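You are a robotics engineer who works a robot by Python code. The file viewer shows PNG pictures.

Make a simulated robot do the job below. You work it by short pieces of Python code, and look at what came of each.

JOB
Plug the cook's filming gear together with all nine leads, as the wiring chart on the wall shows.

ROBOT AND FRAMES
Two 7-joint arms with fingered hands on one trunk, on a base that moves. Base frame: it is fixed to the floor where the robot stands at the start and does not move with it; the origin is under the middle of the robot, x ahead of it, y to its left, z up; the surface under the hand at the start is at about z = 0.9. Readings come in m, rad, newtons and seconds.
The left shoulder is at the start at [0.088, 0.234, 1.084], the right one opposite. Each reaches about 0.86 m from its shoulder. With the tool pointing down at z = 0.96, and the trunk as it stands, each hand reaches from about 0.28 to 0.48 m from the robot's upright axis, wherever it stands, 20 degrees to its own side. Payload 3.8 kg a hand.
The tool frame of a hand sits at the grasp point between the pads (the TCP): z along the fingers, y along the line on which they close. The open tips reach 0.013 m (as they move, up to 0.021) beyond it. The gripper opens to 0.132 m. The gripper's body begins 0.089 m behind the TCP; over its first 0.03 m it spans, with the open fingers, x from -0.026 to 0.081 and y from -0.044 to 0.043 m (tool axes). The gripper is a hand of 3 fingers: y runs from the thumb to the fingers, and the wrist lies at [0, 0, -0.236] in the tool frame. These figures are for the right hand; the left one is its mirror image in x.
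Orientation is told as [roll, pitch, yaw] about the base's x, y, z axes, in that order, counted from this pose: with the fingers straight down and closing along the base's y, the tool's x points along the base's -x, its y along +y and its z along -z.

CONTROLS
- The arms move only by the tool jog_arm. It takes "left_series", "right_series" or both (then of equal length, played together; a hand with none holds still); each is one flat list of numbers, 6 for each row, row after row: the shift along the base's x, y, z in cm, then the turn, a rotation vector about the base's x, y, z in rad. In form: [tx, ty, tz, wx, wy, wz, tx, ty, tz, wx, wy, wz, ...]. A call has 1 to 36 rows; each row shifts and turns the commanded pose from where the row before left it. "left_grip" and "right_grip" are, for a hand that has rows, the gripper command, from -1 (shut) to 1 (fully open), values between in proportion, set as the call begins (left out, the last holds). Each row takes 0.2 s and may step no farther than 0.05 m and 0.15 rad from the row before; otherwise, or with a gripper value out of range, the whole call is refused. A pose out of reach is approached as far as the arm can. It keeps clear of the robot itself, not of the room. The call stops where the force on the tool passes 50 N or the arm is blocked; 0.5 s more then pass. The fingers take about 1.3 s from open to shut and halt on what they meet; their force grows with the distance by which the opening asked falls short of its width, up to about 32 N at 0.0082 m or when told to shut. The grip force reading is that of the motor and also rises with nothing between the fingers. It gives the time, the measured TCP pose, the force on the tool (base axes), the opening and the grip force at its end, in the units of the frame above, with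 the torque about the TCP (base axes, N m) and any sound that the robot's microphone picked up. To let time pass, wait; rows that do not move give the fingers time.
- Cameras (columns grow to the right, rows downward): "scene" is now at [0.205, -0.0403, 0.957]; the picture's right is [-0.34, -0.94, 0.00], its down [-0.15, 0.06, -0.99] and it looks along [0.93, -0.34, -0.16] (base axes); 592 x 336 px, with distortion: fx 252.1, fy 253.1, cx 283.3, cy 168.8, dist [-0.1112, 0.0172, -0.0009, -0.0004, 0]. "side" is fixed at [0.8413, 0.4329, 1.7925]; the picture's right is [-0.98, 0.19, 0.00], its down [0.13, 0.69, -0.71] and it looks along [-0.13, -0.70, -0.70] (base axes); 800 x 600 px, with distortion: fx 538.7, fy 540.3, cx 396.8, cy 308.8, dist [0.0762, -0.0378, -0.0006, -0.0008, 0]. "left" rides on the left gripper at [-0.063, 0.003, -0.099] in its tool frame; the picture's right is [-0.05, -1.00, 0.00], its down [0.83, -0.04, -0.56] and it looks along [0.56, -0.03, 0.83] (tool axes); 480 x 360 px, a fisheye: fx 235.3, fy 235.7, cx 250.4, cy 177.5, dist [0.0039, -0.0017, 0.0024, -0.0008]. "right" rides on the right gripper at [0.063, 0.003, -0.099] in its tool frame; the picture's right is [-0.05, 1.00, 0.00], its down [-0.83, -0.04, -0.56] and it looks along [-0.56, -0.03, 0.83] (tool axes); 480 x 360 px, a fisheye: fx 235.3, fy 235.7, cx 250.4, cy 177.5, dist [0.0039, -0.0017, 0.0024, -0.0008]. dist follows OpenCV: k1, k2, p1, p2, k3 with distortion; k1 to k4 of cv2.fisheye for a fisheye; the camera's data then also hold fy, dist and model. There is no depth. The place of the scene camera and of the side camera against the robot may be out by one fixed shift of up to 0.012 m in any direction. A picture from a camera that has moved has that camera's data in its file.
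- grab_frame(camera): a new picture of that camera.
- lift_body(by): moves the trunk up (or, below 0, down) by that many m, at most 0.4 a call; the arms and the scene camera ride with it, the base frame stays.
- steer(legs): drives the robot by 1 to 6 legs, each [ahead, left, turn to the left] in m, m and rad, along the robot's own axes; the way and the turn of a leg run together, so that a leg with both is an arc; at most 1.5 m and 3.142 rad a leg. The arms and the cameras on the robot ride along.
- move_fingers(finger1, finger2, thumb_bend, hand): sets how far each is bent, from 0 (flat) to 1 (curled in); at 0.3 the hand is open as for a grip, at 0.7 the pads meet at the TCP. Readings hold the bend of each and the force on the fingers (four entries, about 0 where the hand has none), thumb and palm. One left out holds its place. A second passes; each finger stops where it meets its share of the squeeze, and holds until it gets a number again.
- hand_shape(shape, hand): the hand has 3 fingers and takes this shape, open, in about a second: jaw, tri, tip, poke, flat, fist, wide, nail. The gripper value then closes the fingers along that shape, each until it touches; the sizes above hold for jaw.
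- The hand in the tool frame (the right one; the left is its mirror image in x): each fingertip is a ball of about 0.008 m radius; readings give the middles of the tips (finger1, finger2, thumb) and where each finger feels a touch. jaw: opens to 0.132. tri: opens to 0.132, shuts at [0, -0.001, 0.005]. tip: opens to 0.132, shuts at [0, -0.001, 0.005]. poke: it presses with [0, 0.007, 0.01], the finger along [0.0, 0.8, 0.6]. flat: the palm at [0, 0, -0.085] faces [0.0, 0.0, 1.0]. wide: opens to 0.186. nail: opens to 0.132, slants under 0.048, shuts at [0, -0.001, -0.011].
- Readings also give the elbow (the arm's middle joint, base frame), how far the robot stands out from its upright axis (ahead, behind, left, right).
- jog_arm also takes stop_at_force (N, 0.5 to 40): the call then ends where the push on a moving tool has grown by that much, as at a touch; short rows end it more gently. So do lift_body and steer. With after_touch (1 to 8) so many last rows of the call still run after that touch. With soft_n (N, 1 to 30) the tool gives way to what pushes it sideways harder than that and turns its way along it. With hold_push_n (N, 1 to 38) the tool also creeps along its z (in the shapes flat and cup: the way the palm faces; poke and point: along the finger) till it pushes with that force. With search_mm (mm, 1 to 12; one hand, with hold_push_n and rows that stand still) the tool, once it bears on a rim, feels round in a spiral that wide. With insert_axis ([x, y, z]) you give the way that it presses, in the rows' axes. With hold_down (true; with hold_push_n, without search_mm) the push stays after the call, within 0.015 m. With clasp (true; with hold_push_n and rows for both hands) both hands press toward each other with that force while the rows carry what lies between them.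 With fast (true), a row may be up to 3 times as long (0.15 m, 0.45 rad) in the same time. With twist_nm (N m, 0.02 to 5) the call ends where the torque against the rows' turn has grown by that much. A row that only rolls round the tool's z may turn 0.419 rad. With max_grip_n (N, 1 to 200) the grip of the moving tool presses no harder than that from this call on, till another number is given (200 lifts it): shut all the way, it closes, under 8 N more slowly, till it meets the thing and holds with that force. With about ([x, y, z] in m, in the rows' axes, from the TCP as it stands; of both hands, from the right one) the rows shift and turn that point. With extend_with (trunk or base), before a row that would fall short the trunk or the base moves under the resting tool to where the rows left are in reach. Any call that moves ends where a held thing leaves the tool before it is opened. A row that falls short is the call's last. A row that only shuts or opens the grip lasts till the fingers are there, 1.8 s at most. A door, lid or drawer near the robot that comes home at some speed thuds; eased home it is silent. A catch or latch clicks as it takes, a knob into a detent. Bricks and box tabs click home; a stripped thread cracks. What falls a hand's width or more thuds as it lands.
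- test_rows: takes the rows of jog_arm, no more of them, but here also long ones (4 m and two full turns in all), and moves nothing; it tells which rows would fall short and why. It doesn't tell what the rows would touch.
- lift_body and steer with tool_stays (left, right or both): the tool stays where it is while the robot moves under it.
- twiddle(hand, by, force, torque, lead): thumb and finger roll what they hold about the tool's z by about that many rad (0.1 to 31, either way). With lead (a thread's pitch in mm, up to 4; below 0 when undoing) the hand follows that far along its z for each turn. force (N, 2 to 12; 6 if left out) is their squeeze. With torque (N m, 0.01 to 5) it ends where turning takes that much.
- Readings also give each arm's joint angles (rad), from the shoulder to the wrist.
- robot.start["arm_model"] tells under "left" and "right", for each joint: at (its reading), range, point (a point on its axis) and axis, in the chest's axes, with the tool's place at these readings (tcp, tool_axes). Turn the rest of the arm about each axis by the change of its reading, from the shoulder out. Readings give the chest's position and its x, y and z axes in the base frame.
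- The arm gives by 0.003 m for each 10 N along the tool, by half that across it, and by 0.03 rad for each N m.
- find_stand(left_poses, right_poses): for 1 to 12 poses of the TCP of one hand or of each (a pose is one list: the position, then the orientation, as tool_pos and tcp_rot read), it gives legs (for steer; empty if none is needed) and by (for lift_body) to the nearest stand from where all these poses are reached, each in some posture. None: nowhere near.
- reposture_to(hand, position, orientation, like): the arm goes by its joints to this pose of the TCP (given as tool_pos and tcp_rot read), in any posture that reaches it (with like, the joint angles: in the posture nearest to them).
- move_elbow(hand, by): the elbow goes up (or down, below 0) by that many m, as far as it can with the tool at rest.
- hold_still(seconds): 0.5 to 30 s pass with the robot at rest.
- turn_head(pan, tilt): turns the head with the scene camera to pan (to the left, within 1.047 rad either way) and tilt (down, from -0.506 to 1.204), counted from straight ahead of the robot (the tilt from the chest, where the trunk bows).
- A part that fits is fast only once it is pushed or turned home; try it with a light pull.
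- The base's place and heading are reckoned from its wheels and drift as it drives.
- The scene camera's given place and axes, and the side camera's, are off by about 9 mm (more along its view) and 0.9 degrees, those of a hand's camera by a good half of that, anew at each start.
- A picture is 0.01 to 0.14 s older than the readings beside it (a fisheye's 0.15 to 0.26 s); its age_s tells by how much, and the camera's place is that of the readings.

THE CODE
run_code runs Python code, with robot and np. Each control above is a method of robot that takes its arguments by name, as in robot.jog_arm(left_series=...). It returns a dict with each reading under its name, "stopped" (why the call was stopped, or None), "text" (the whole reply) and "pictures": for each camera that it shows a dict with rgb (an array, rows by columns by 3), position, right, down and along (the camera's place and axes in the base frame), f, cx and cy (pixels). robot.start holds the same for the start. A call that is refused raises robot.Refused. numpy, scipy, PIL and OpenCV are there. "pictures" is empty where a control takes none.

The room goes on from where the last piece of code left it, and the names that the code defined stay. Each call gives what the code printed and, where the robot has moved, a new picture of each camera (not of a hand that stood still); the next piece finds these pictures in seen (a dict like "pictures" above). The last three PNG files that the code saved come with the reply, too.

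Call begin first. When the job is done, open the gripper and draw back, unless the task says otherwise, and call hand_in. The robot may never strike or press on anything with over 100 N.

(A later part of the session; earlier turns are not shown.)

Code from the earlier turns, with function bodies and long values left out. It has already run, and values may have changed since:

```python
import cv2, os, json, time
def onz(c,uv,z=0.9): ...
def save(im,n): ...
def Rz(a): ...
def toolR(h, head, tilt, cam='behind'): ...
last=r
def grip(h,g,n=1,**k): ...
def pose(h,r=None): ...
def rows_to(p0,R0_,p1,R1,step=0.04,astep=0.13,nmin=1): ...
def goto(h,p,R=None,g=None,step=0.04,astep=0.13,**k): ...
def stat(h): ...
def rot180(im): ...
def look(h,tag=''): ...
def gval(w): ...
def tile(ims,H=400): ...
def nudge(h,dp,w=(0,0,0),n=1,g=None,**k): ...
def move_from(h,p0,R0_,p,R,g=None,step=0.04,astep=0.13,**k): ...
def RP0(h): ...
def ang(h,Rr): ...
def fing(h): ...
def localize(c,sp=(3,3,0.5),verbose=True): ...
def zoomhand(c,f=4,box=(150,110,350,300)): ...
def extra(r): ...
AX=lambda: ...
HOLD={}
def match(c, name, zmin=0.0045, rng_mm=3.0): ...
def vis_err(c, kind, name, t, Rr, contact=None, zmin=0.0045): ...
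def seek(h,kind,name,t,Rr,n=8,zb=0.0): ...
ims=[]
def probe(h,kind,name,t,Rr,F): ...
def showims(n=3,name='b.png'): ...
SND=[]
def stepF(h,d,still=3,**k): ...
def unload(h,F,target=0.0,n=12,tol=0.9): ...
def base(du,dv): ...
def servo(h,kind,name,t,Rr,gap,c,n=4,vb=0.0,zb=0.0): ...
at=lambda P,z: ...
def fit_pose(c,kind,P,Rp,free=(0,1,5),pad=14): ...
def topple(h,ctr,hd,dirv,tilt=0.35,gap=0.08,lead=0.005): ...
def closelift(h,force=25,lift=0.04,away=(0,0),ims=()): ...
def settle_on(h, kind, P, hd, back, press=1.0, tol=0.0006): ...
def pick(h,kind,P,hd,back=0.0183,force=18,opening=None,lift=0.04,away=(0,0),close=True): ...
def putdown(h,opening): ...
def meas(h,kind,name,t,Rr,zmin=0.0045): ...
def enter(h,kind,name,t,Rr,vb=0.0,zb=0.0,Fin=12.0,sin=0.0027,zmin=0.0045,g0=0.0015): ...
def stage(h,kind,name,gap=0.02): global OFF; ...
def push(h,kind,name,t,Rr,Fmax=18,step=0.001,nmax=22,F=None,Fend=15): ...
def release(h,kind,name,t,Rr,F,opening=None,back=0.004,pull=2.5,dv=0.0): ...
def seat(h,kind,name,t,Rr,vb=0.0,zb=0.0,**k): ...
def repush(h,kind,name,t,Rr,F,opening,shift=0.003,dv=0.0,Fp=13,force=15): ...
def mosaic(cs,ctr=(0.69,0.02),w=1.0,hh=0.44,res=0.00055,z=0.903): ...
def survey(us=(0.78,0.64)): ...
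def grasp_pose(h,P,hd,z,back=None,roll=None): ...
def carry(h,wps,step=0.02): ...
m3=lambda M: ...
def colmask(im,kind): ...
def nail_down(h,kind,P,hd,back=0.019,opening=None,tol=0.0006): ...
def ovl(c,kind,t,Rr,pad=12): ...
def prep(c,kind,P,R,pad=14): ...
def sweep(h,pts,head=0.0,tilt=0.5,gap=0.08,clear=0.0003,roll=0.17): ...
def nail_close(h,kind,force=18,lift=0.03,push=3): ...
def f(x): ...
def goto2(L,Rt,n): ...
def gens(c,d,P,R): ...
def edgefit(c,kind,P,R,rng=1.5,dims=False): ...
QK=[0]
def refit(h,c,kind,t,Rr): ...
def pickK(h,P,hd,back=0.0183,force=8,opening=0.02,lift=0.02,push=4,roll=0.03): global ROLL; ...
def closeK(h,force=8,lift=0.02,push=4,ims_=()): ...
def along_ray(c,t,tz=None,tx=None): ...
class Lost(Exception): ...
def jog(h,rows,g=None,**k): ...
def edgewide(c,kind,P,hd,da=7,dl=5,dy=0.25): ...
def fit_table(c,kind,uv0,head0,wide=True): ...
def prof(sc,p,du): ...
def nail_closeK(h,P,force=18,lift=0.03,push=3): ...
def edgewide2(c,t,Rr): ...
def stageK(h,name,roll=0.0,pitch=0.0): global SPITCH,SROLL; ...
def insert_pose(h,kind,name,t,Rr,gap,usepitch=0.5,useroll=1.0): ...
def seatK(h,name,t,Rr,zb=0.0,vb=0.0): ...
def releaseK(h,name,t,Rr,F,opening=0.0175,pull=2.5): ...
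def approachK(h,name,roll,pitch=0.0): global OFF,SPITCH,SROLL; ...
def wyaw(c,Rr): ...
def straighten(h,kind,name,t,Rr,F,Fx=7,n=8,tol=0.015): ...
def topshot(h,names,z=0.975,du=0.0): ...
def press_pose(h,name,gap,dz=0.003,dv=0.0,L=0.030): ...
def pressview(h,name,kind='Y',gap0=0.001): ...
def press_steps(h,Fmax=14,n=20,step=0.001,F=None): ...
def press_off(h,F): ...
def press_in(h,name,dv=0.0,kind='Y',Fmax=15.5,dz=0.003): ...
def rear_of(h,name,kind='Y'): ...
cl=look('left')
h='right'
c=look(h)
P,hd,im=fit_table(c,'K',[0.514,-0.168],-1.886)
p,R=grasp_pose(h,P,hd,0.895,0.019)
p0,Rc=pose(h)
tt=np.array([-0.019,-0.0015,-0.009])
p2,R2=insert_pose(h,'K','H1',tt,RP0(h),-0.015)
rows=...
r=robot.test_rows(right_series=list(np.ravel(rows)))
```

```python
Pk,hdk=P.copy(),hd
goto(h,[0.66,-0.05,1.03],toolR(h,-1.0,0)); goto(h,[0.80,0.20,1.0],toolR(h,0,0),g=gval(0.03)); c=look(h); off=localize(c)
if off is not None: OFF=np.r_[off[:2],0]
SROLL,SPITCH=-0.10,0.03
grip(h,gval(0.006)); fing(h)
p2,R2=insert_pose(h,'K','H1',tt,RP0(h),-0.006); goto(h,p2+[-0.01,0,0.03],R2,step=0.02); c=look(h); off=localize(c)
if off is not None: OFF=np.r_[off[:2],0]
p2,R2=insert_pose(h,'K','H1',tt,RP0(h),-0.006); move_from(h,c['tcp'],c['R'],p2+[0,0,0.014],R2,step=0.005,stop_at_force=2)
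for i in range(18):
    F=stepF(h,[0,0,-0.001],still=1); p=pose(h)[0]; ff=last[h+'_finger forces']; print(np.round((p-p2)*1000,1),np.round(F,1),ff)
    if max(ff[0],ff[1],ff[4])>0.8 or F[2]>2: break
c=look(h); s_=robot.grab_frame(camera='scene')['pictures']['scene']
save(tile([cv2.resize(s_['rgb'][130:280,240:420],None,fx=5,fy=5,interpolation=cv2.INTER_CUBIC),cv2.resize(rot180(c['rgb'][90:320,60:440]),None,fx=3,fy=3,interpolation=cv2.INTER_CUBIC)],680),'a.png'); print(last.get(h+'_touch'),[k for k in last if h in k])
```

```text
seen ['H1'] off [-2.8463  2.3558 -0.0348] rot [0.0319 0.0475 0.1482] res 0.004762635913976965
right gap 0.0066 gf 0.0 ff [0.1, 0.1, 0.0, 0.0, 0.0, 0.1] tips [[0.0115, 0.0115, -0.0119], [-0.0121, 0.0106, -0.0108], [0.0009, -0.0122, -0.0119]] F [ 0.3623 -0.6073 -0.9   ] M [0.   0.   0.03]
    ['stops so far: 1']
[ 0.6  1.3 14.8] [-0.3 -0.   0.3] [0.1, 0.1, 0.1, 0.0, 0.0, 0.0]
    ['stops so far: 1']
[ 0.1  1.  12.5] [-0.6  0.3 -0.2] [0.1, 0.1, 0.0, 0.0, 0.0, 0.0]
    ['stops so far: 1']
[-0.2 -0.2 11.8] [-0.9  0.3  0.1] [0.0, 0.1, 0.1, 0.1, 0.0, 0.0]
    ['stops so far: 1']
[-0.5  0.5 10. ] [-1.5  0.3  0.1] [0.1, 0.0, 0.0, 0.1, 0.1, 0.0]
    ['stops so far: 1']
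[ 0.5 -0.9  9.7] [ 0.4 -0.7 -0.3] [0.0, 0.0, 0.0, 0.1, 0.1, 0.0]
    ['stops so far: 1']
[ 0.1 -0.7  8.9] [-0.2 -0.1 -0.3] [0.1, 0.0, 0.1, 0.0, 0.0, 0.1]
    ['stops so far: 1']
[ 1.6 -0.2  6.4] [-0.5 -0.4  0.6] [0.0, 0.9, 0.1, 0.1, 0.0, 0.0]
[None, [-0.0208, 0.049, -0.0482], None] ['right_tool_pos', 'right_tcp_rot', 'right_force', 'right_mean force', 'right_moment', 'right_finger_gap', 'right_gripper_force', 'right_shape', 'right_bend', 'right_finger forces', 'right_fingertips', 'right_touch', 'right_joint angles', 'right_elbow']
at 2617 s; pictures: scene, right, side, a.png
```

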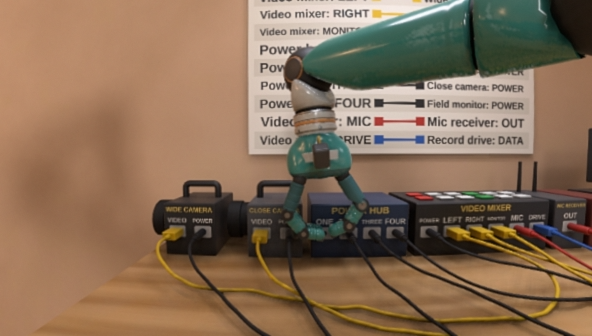

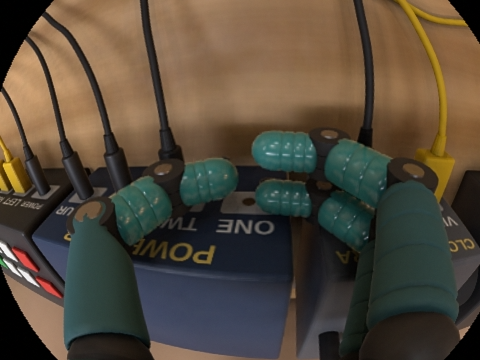

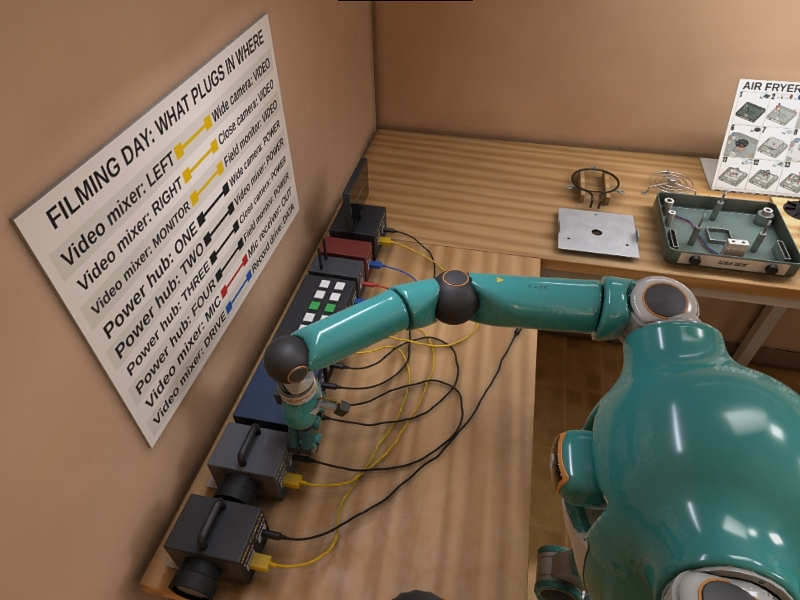

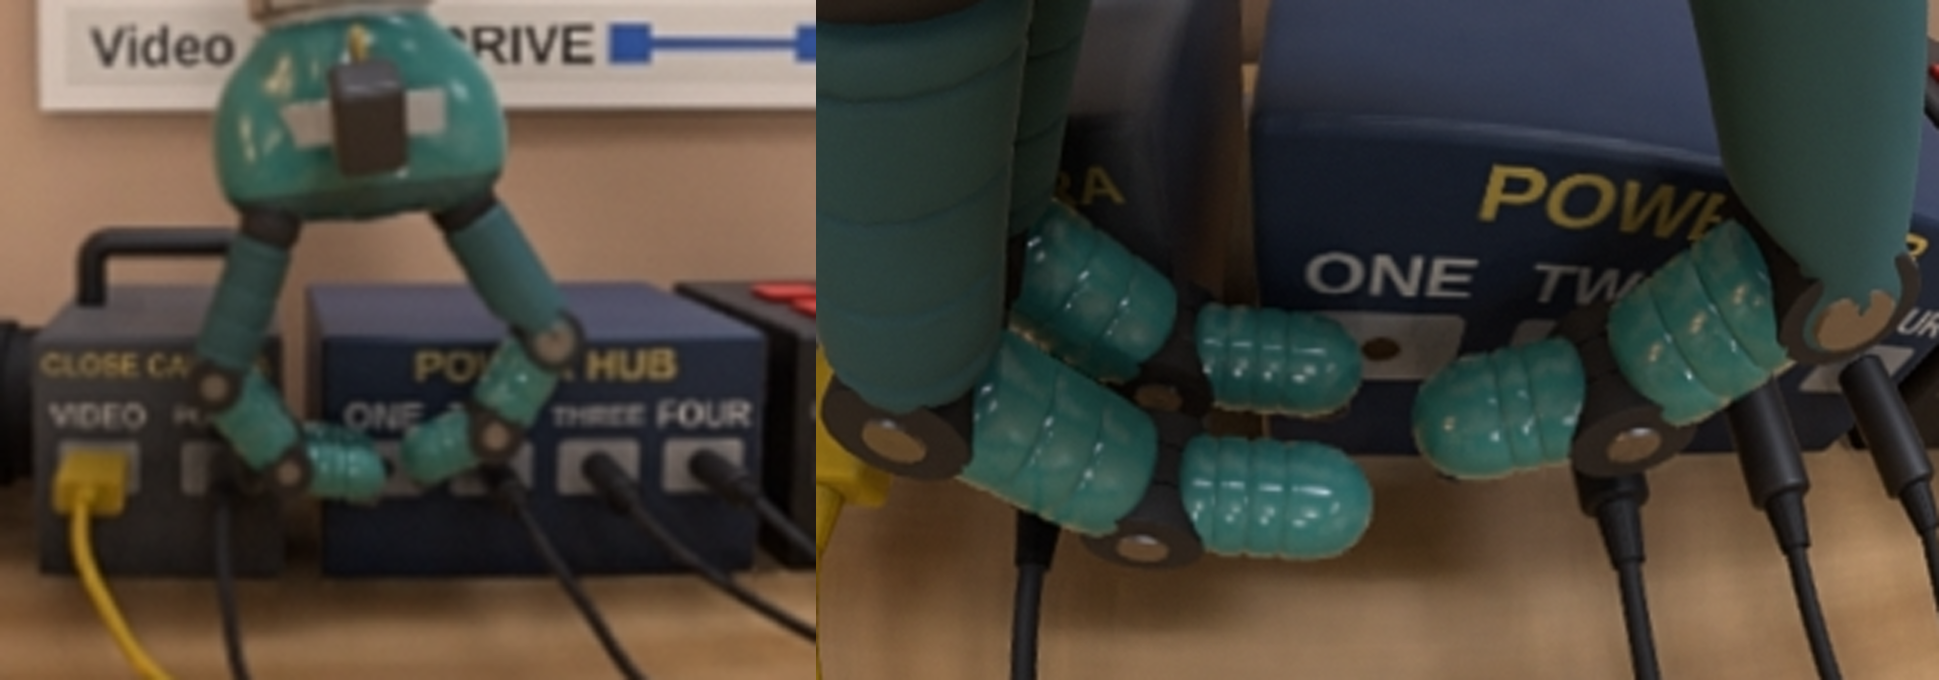

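```python
def extra_(r,_e=extra): return [l for l in _e(r) if 'stops so far' not in l]
extra=extra_
stepF(h,[-0.004,0,0.001],still=1)
SROLL,SPITCH=-0.10,0.0
p2,R2=insert_pose(h,'K','H1',tt,RP0(h),-0.004); c=look(h); move_from(h,c['tcp'],c['R'],p2+[0,0,0.007],R2,step=0.003,stop_at_force=2)
def lower(n=12):
    for i in range(n):
        F=stepF(h,[0,0,-0.001],still=1); c=look(h); p=c['tcp']; ff=last[h+'_finger forces']; print(np.round((p-p2)*1000,1),np.round(F,1),ff,last.get(h+'_touch'))
        if max(ff[0],ff[1],ff[4])>0.9 or F[2]>2: break
    s_=robot.grab_frame(camera='scene')['pictures']['scene']
    save(tile([cv2.resize(s_['rgb'][130:280,240:420],None,fx=5,fy=5,interpolation=cv2.INTER_CUBIC),cv2.resize(rot180(c['rgb'][90:320,60:440]),None,fx=3,fy=3,interpolation=cv2.INTER_CUBIC)],680),'a.png'); return c
c=lower(); print(meas(h,'K','H1',tt,RP0(h))[3:] if False else '')
```

```text
[0.2 0.  5.3] [ 0.2 -0.3  0. ] [0.0, 0.1, 0.0, 0.0, 0.0, 0.0] None
[-0.7 -0.2  4.3] [0.3 0.6 0.6] [0.0, 0.1, 0.0, 0.0, 0.0, 0.1] None
[ 0.1 -0.6  3.6] [0.3 0.3 0.2] [0.0, 0.0, 0.0, 0.0, 0.1, 0.0] None
[0.6 1.1 3. ] [ 0.9 -0.1 -1.1] [0.0, 0.0, 0.0, 0.0, 0.2, 0.1] None
[-0.1  1.3  3. ] [-0.9  0.5  2.2] [0.0, 0.0, 0.1, 0.0, 1.2, 0.0] [None, None, [-0.0004, -0.0357, -0.0075]]
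at 2624 s; pictures: scene, right, side, a.png
```

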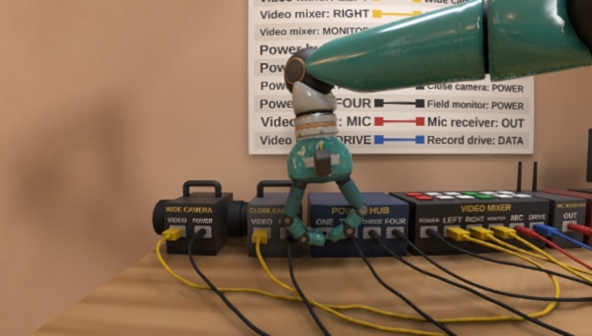

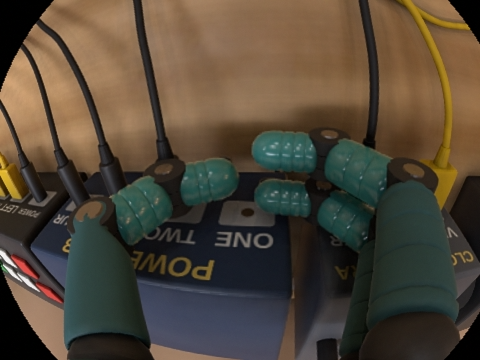

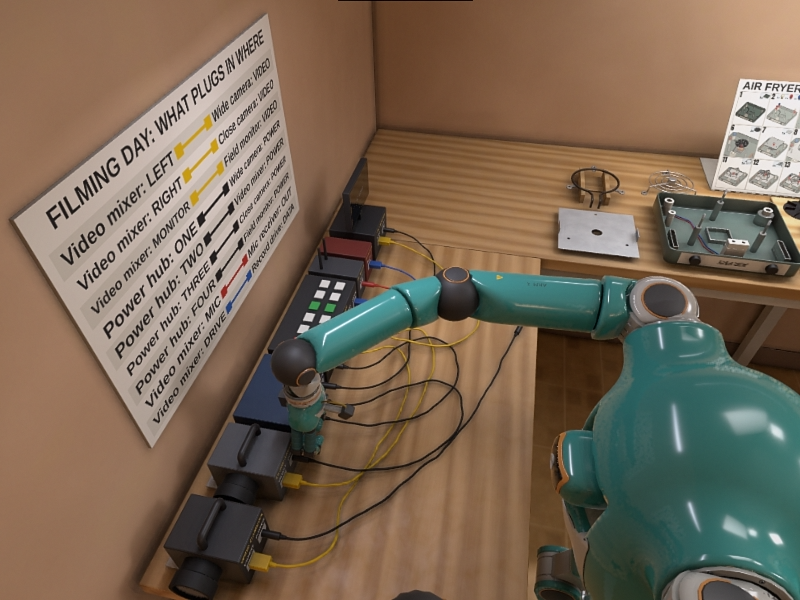

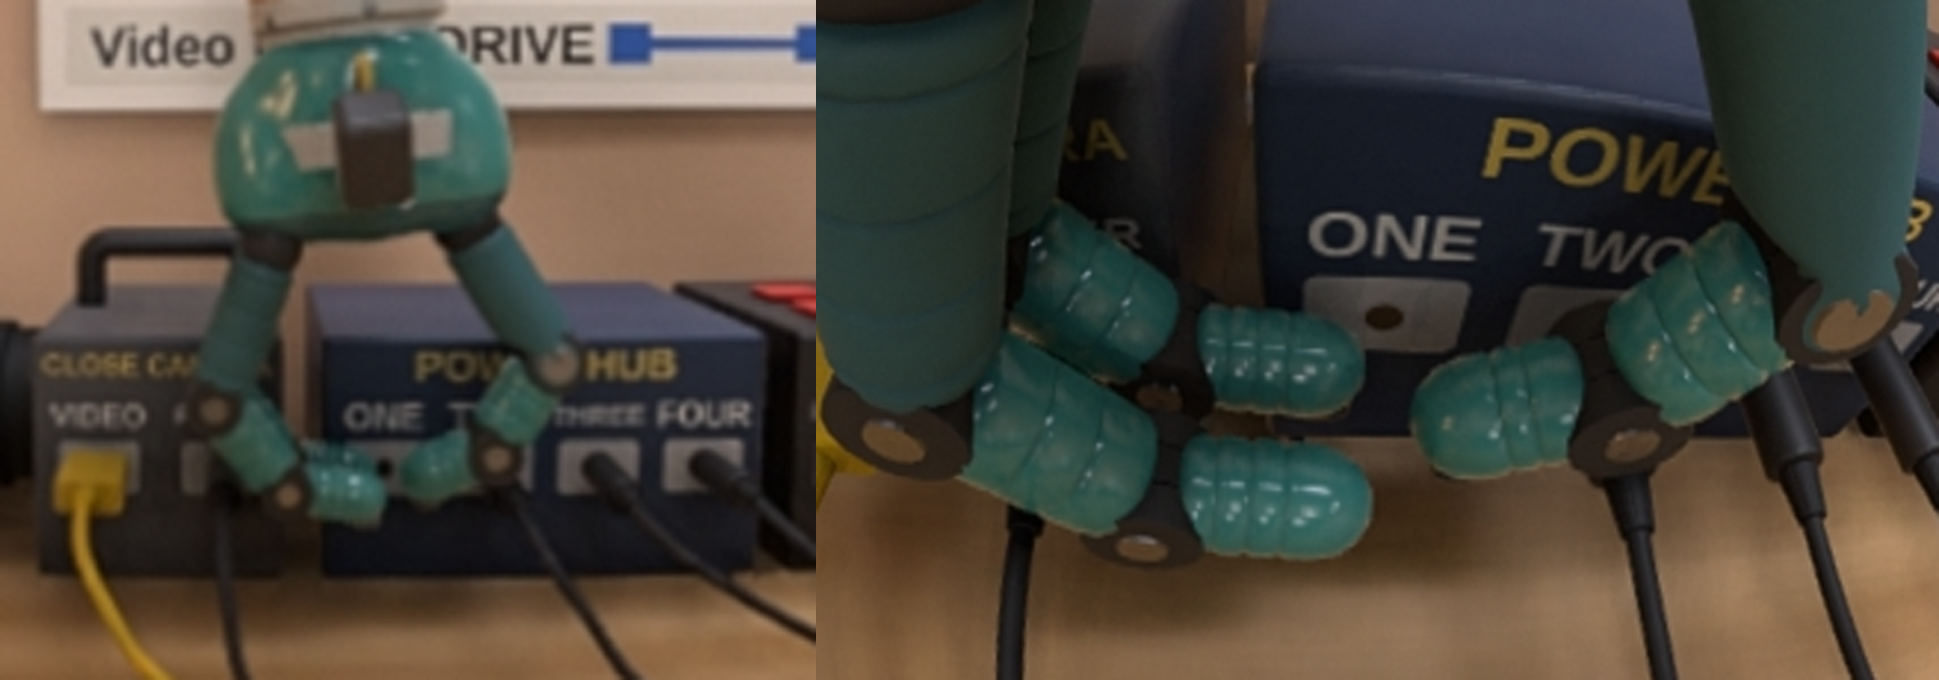

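```python
stepF(h,[0,0,0.005],still=1)
SROLL,SPITCH=-0.20,0.0
p2,R2=insert_pose(h,'K','H1',tt,RP0(h),-0.004); c=look(h); move_from(h,c['tcp'],c['R'],p2+[0,0,0.009],R2,step=0.003,stop_at_force=2); fing(h)
c=lower(13)
```

```text
right gap 0.0062 gf 0.2 ff [0.0, 0.0, 0.1, 0.1, 0.0, 0.0] tips [[0.0115, 0.0115, -0.0119], [-0.0118, 0.0112, -0.0112], [0.0009, -0.0122, -0.0119]] F [ 0.1996  0.3002 -0.5   ] M [0.0277 0.0116 0.03  ]
[ 0.  -1.   8.8] [-0.   0.1 -0.4] [0.1, 0.1, 0.0, 0.0, 0.0, 0.0] None
[0.5 0.5 8.5] [ 0.8  0.1 -0.2] [0.0, 0.0, 0.0, 0.0, 0.1, 0.0] None
[0.4 0.6 7.2] [-0.2  0.5  0.1] [0.1, 0.0, 0.0, 0.1, 0.0, 0.0] None
[0.5 0.5 7.4] [-0.5 -0.2  0.1] [0.0, 0.0, 0.1, 0.1, 0.0, 0.0] None
[1.1 0.2 6.5] [1.  0.3 0.1] [0.1, 0.0, 0.0, 0.0, 0.1, 0.1] None
[1.4 0.2 4.6] [-0.4  0.3  0.9] [0.0, 0.1, 0.0, 0.0, 0.0, 0.0] None
[-0.  -1.7  3.9] [-0.2  0.2  0.6] [0.0, 0.0, 0.0, 0.0, 0.1, 0.0] None
[-0.7  0.6  2.8] [0.1 0.5 0. ] [0.0, 0.0, 0.0, 0.1, 0.0, 0.0] None
[-0.3  0.7  2. ] [-0.2 -0.1 -0.9] [0.0, 0.1, 0.0, 0.0, 0.0, 0.0] None
[ 0.4 -0.3  0.2] [ 0.1 -0.9 -0.4] [0.0, 0.7, 0.0, 0.1, 0.1, 0.1] [None, [-0.0118, 0.0474, -0.022], None]
[ 1.2  0.  -0.3] [ 0.2 -0.4  0.4] [0.1, 0.9, 0.0, 0.1, 0.0, 0.1] [None, [-0.0116, 0.0471, -0.0231], None]
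[ 0.  -0.2 -1. ] [-0.1  0.1  2.4] [0.0, 1.6, 0.0, 0.1, 0.6, 0.0] [None, [-0.0118, 0.0471, -0.0231], [-0.0007, -0.0351, -0.0077]]
at 2639 s; pictures: scene, right, side, a.png
```

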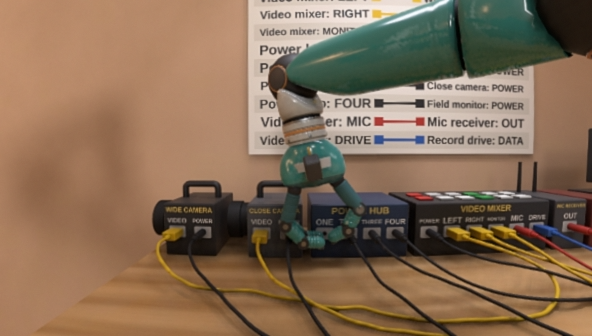

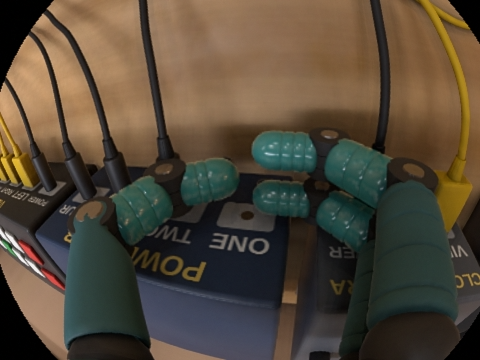

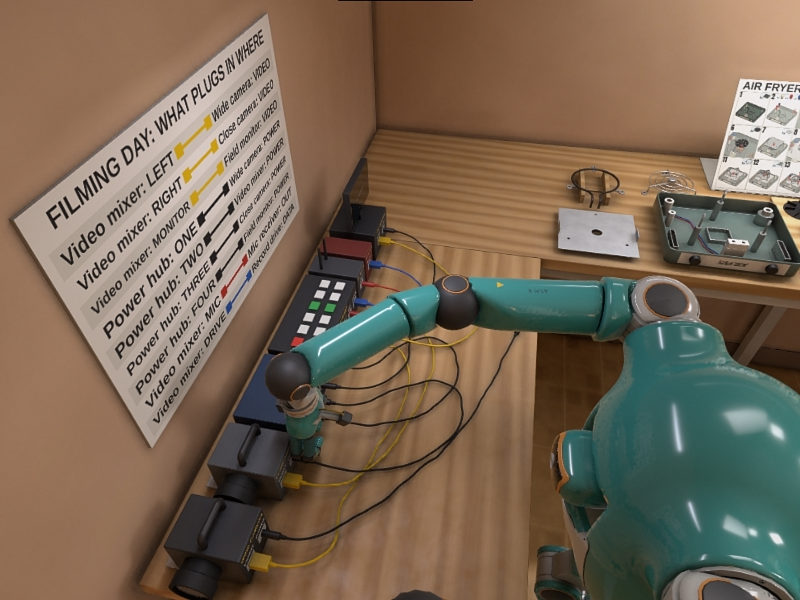

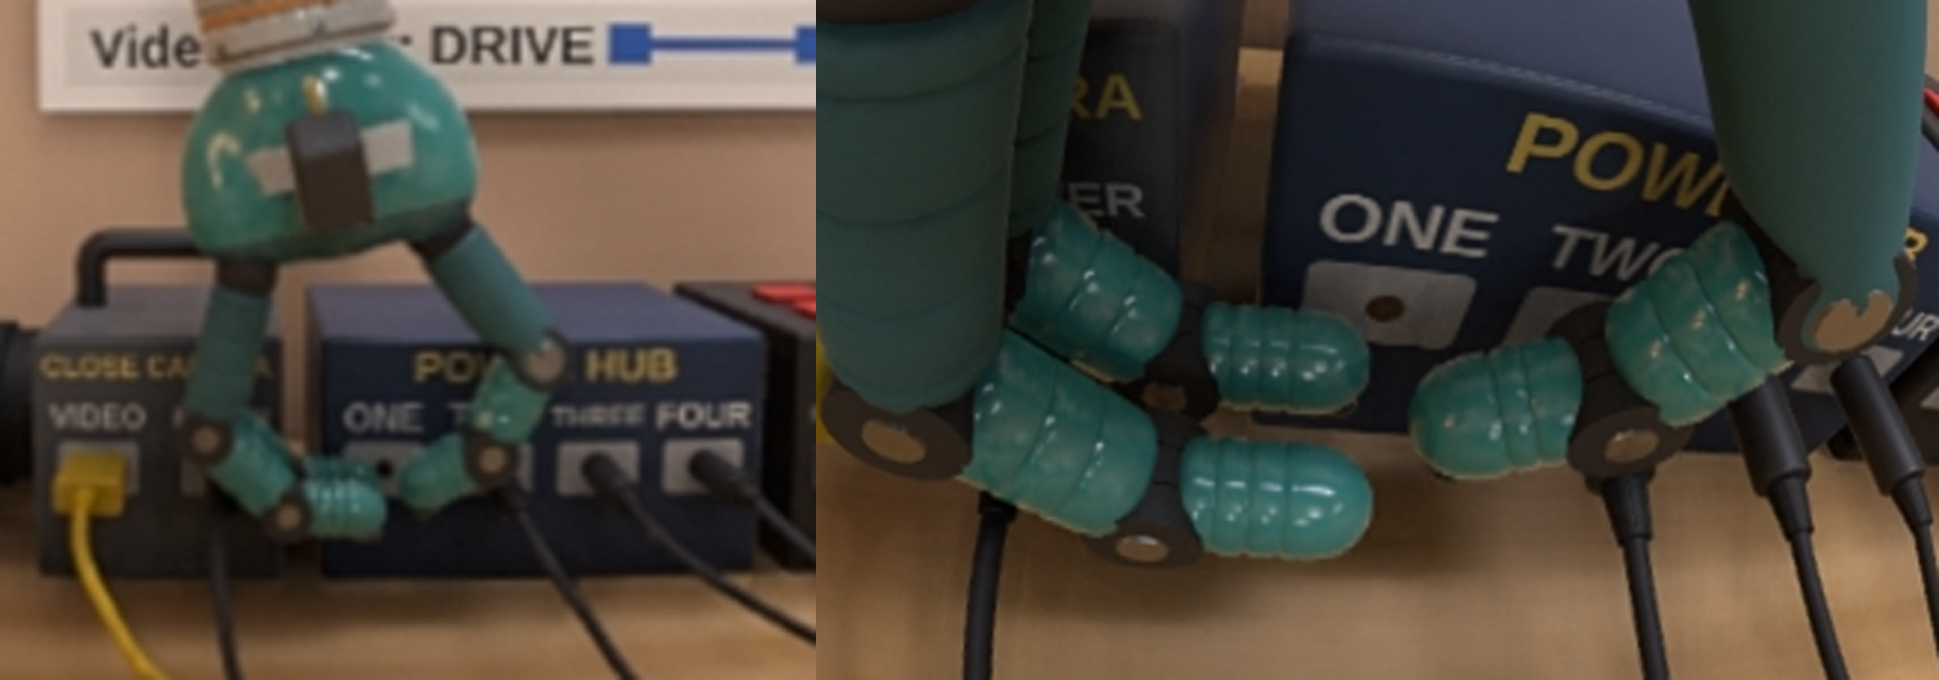

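```python
nudge(h,[-0.002,0,0.02],n=5,stop_at_force=4); goto(h,[0.80,0.20,1.01],toolR(h,0,0),g=gval(0.03))
goto(h,[0.66,-0.05,1.03],toolR(h,-1.0,0)); r=goto(h,[0.521,-0.148,0.98],toolR(h,hdk,0)); c=look(h)
P,hd,im=fit_table(c,'K',Pk,hdk); print(P,hd)
c,P,hd=nail_down(h,'K',P,hd,back=0.0195,opening=0.02); print(P,hd); stat(h)
```

```text
[ 0.5139 -0.1678  0.9064] -1.867014669515679
err [0.7 0.2] z 0.9094 Fz 0.8
err [0.3 0.1] z 0.9093 Fz -1.2
z 0.8974 t0 [-18.2062   0.0852  -9.1236] Fz 0.4
right gap 0.0207 gf 0.0 ff [0.0, 0.1, 0.0, 0.0, 0.7, 0.0] tips [[0.0124, 0.0185, -0.0108], [-0.0122, 0.0174, -0.0111], [0.0006, -0.0192, -0.0122]] F [0.6073 0.3623 0.4   ] M [-0.0039  0.0092 -0.02  ]
[ 0.5134 -0.1677  0.9064] -1.8558478395693572
right p [ 0.5192 -0.1497  0.8979] z-axis [-0.0024  0.0059 -1.    ] x-axis [0.2861 0.9582 0.005 ] F [0.6073 0.3623 0.4   ] gap 0.0207 q [1.19, 2.208, -1.372, 2.468, 1.641, -0.986, 0.871]
at 2655 s; pictures: scene, right, side, a.png
```

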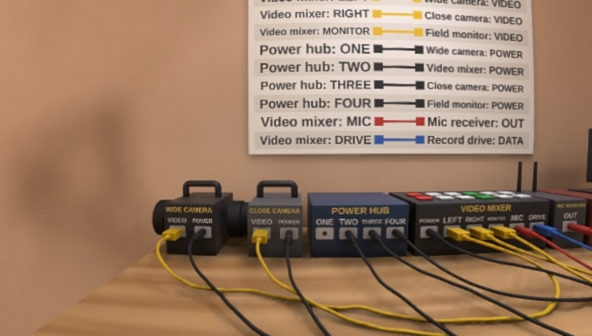

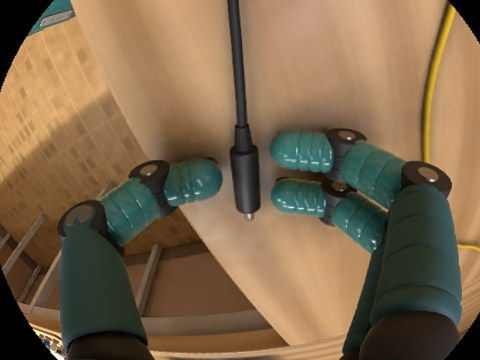

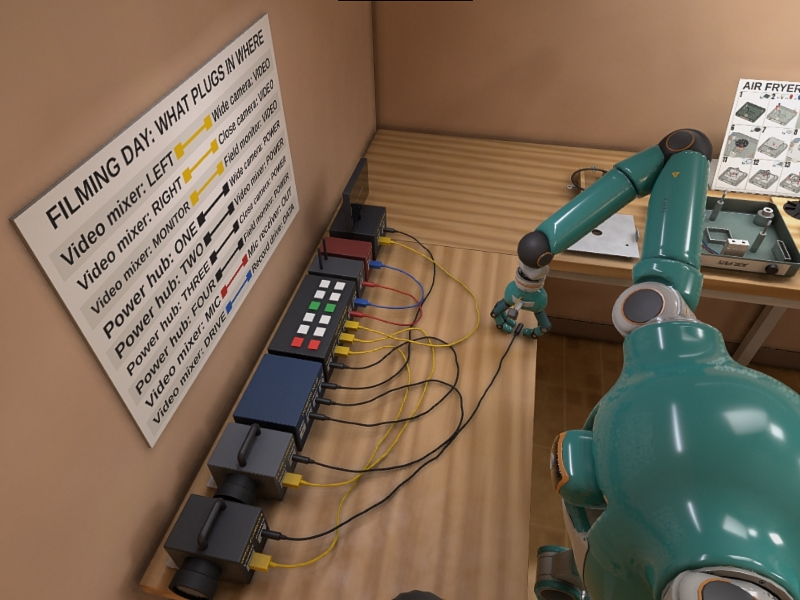

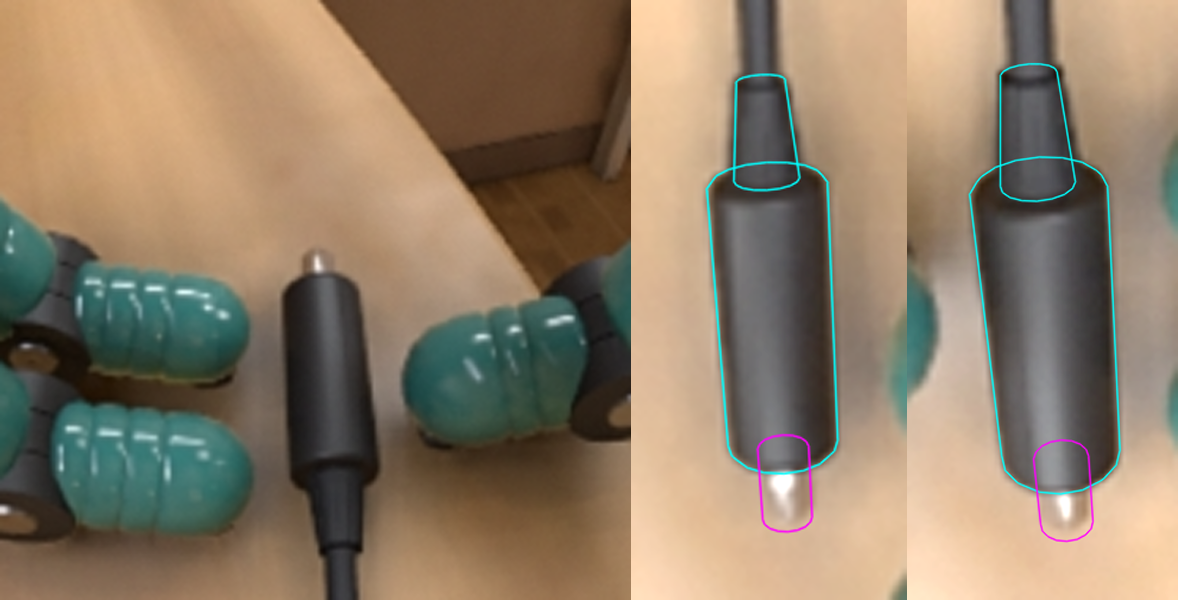

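```python
d=Rz(hd)@np.array([-0.0012,0.0008,0]); nudge(h,d,n=2,stop_at_force=3)
c=nail_closeK(h,P)
```

```text
STOPPED: stopped in row 2 (right hand): the force on the tool changed by as much as was asked; the commanded pose now lies on the row's line, as far along as the tool got
z closed 0.8964
right gap 0.0083 gf 5.1 ff [3.1, 2.1, 0.0, 0.0, 3.7, 0.0] tips [[0.0114, 0.0104, -0.0111], [-0.012, 0.0108, -0.0106], [0.0005, -0.0141, -0.0138]] F [ 0.7782 -1.0837  3.    ] M [ 0.0262 -0.0107 -0.03  ]
right gap 0.0061 gf 12.7 ff [5.3, 4.9, 0.1, 0.0, 10.3, 0.1] tips [[0.0112, 0.0098, -0.0105], [-0.0121, 0.0095, -0.0106], [-0.0001, -0.013, -0.0132]] F [-0.7146 -0.6239 -0.3   ] M [ 0.0131 -0.0054  0.01  ]
t0 [-20.4  -2.  -10.1] fit@-8 [-21.3  -1.7  -8. ] tz from tx -9.1 yaw -0.025 q 0.64
inhand [-20.7485  -1.6739  -8.5641]
at 2662 s; pictures: scene, right, side, a.png
```

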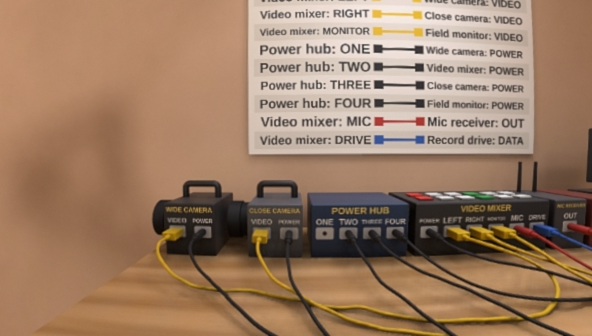

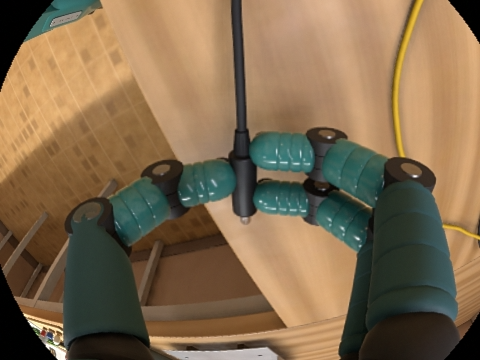

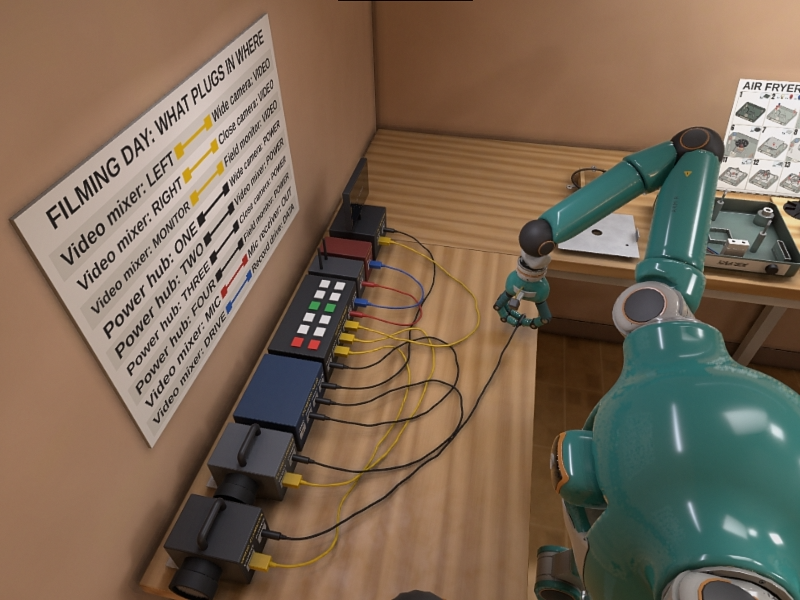

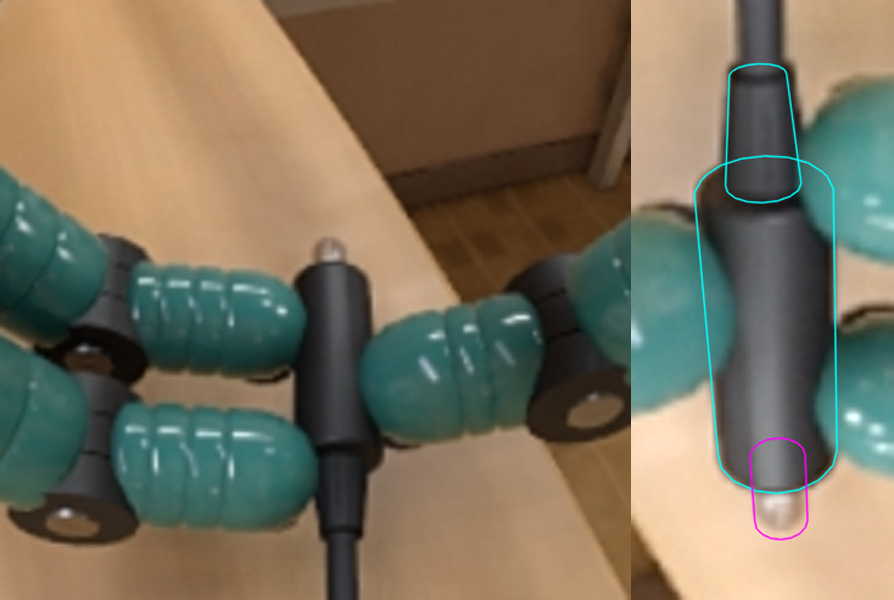

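```python
carry(h,[(0.54,-0.145,0.97,-1.75),(0.62,-0.11,0.99,-1.25),(0.73,-0.02,1.0,-0.55),(0.80,0.10,1.0,-0.1),(0.805,0.227,0.995,0.0)]); fing(h)
c=look(h); t,Rr=refit(h,c,'K',HOLD[h]['t'],HOLD[h]['Rr']); print(t*1000,ang(h,Rr),QK[0]); save(tile([zoomhand(c),ovl(c,'K',t,Rr)],600),'a.png')
```

```text
right p [0.8016 0.2267 0.9936] z-axis [ 0.004  0.008 -1.   ] x-axis [-1.     0.002 -0.004] F [0.3154 0.0235 0.    ] gap 0.0054 q [1.799, 0.665, -1.098, 1.417, 1.58, -1.744, -0.421]
right gap 0.0054 gf 12.4 ff [5.3, 4.2, 0.1, 0.1, 10.0, 0.0] tips [[0.0112, 0.0098, -0.0105], [-0.0121, 0.0095, -0.0106], [-0.0002, -0.0121, -0.0122]] F [0.3154 0.0235 0.    ] M [-0.0146 -0.0169  0.    ]
[-20.2279  -1.5758  -8.5641] [ 0.      0.     -0.0331] 0.48462687810875527
at 2670 s; pictures: scene, right, side, a.png
```

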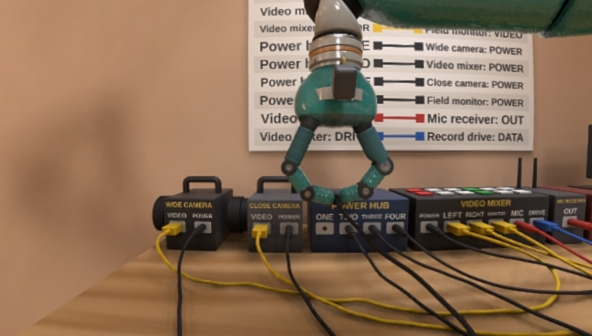

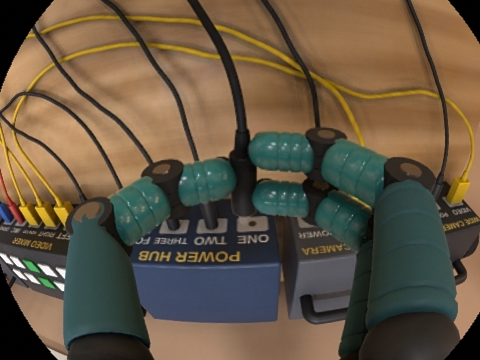

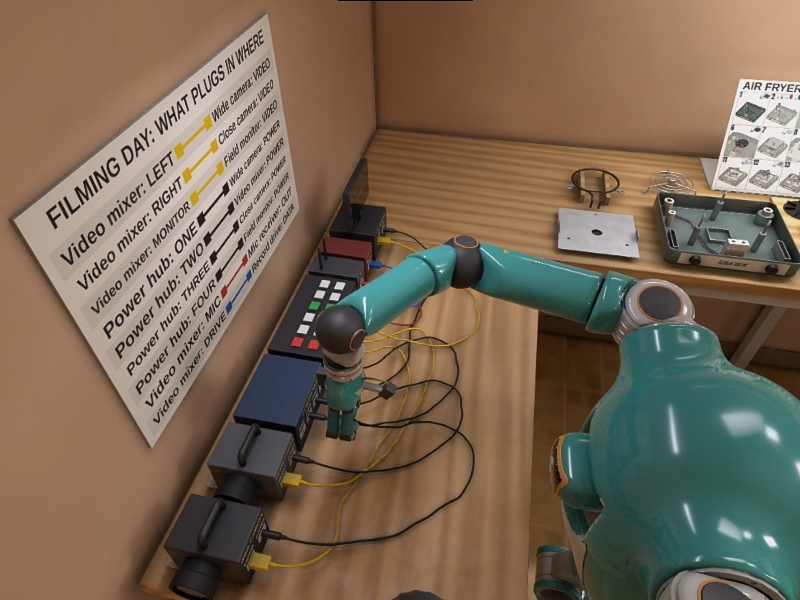

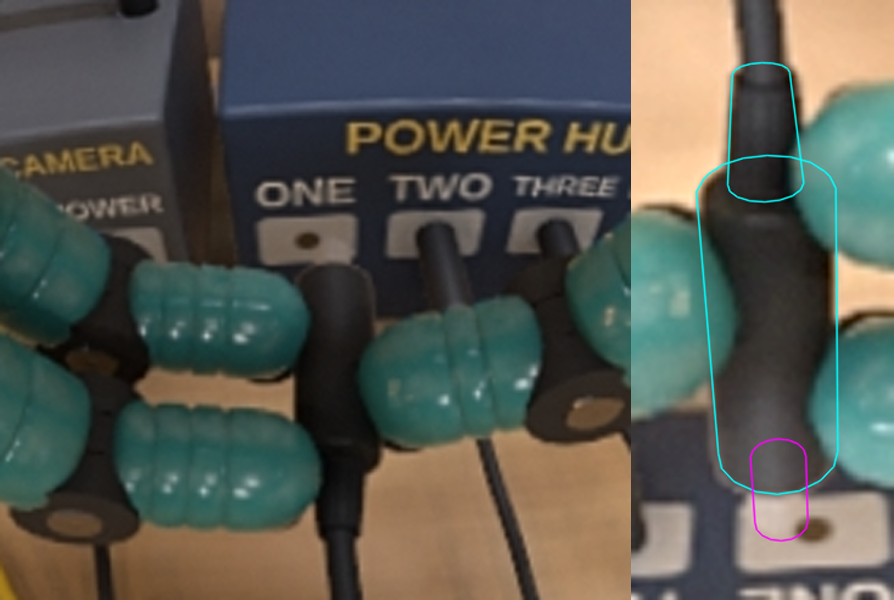

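```python
HOLD[h]['t']=t; HOLD[h]['Rr']=Rr
t,Rr=approachK(h,'H1',-0.185); print(last.get(h+'_touch')); stat(h)
```

```text
before [-19.9  -1.5  -8.6] yaw -0.038 q 0.39
seen ['H1'] off [-3.7854  1.6381 -0.0265] rot [-0.0049  0.0194 -0.0384] res 0.0019777858814507
inhand [-19.7208  -1.7387  -8.5641] [-0.      0.     -0.0463]
servo err [-19.88  -1.91   0.96] q 0.98
servo err [-5.9   0.51 -0.31] q 0.97
e [-6.1  0.5 -0.3] s -6.5 q 0.97 qk 0.27 [0. 0. 0.]
right gap 0.0053 gf 12.4 ff [5.0, 3.9, 0.1, 0.1, 8.8, 0.1] tips [[0.0112, 0.0098, -0.0105], [-0.0121, 0.0095, -0.0106], [-0.0002, -0.0121, -0.0122]] F [0.0923 0.0386 0.5   ] M [ 0.047  -0.0346  0.02  ]
[[0.0081, 0.005, -0.0085], [-0.0109, 0.0045, -0.0086], [0.0002, -0.0061, -0.0101]]
right p [0.8593 0.2271 0.931 ] z-axis [ 0.0062 -0.1839 -0.9829] x-axis [-0.9987 -0.05    0.003 ] F [0.0923 0.0386 0.5   ] gap 0.0053 q [1.824, 0.428, -1.244, 0.981, 1.428, -1.74, -0.689]
at 2675 s; pictures: scene, right, side, a.png
```

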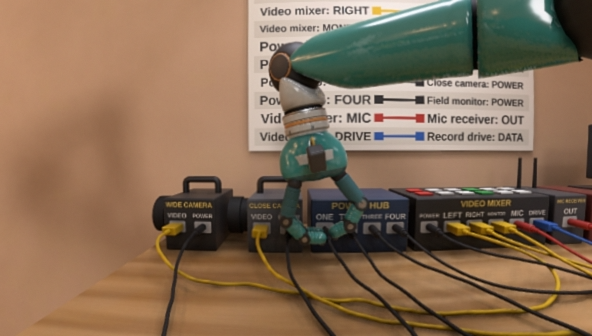

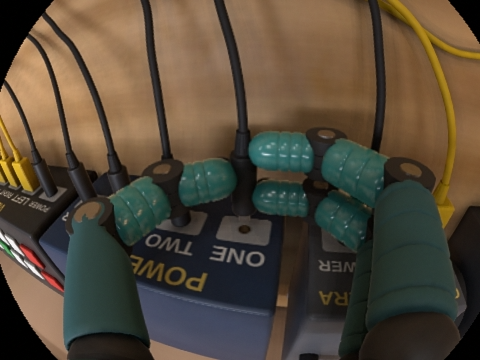

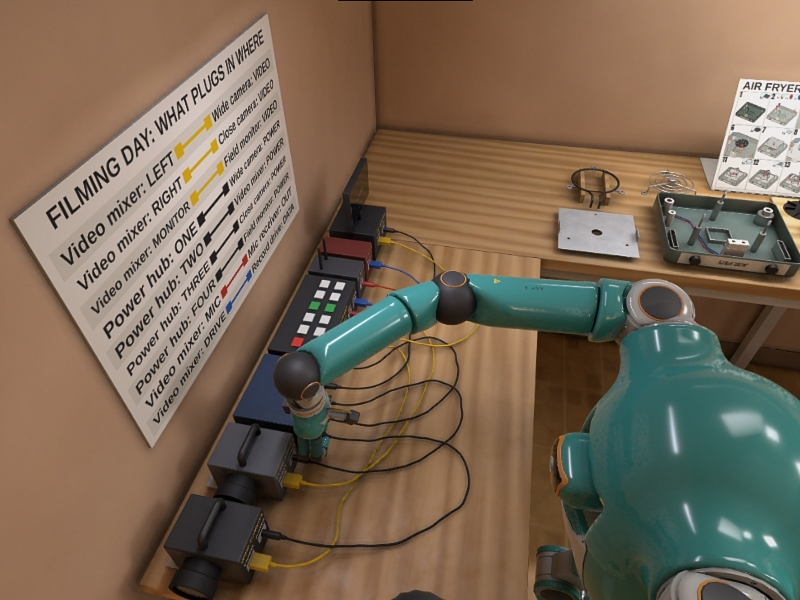

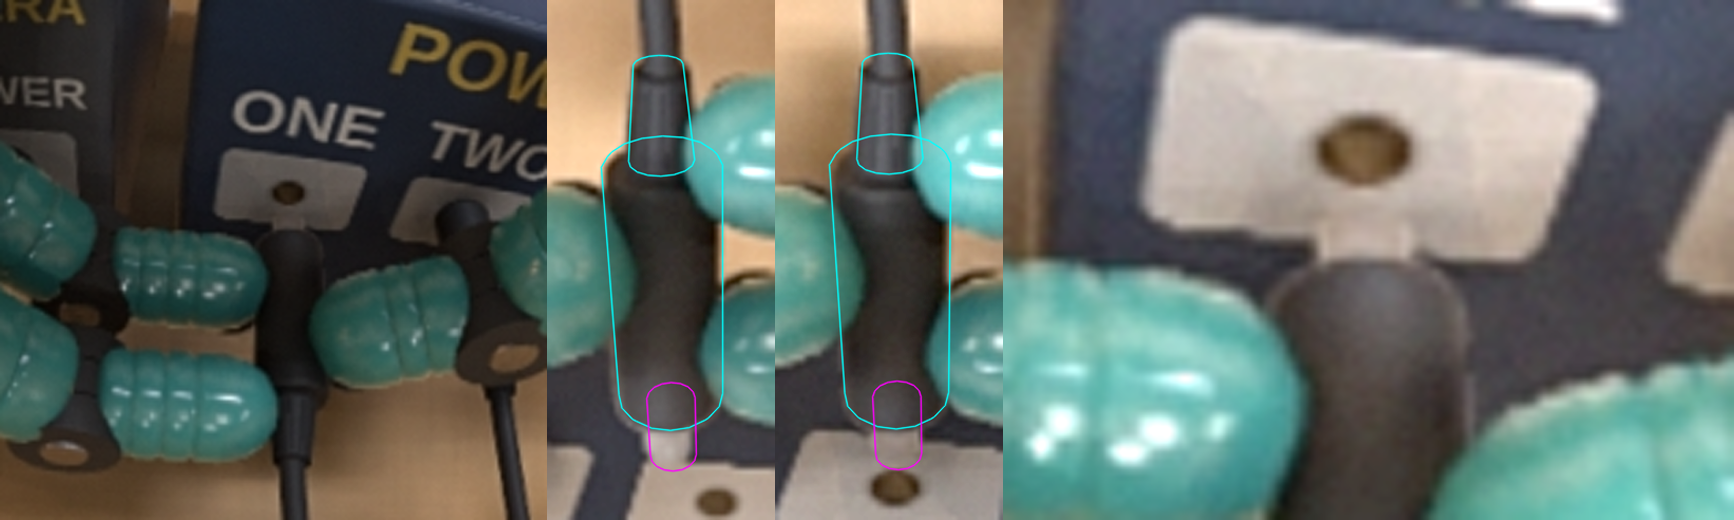

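```python
ims.clear(); SND.clear(); ok,F=enter(h,'K','H1',t,Rr,vb=0.0004,zb=0.0007,Fin=6.5,sin=0.003); print('entered',ok); ims[:]=ims[-8:]; showims(4); fing(h); print(last.get(h+'_touch'))
```

```text
free F [-0.1 -0.4 -0.1] e [-5.9  0.5 -0.3] s -6.4 q 0.97 slip [-0.  0.] yaw -0.05
free F [ 0.7 -0.2  0.1] e [-1.2  0.1 -0.3] s -1.6 q 0.95 slip [-0.5 -0. ] yaw -0.05
free F [ 0.3 -0.5 -0. ] e [-1.2 -0.1 -0.4] s -1.6 q 0.95 slip [-0.6 -0.1] yaw -0.05
free F [ 0.3 -0.   0. ] e [-4.1  0.5  2.2] s -1.5 q 0.96 slip [-0.6  0.1] yaw -0.04
free F [-1.2  0.  -0.6] e [-0.3  0.7  1.1] s 1.1 q 0.93 slip [-0.2  0.4] yaw -0.04
cont F [-2.   0.2 -0.7] e [0.1 0.6 1.2] s 1.4 q 0.93 slip [-0.1  0.4] yaw -0.05
cont F [-2.9  0.1 -0.5] e [0.8 0.6 0.8] s 1.7 q 0.93 slip [-0.   0.5] yaw -0.05
cont F [-4.3  0.2 -0.4] e [1.4 0.6 1.1] s 2.7 q 0.93 slip [-0.1  0.3] yaw -0.05
cont F [-5.2 -0.1 -0.3] e [1.7 0.6 1.6] s 3.5 q 0.93 slip [-0.1  0.1] yaw -0.06
entered True
right gap 0.0048 gf 18.2 ff [9.1, 6.9, 0.0, 0.1, 15.5, 0.0] tips [[0.0112, 0.0098, -0.0105], [-0.0121, 0.0095, -0.0106], [0.0001, -0.0121, -0.0122]] F [-4.0157  0.2721  0.6   ] M [-0.003  -0.0446  0.01  ]
[[0.0077, 0.0058, -0.0094], [-0.0116, 0.0045, -0.0089], [-0.0007, -0.0063, -0.0099]]
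at 2687 s; pictures: scene, right, side, b.png
```

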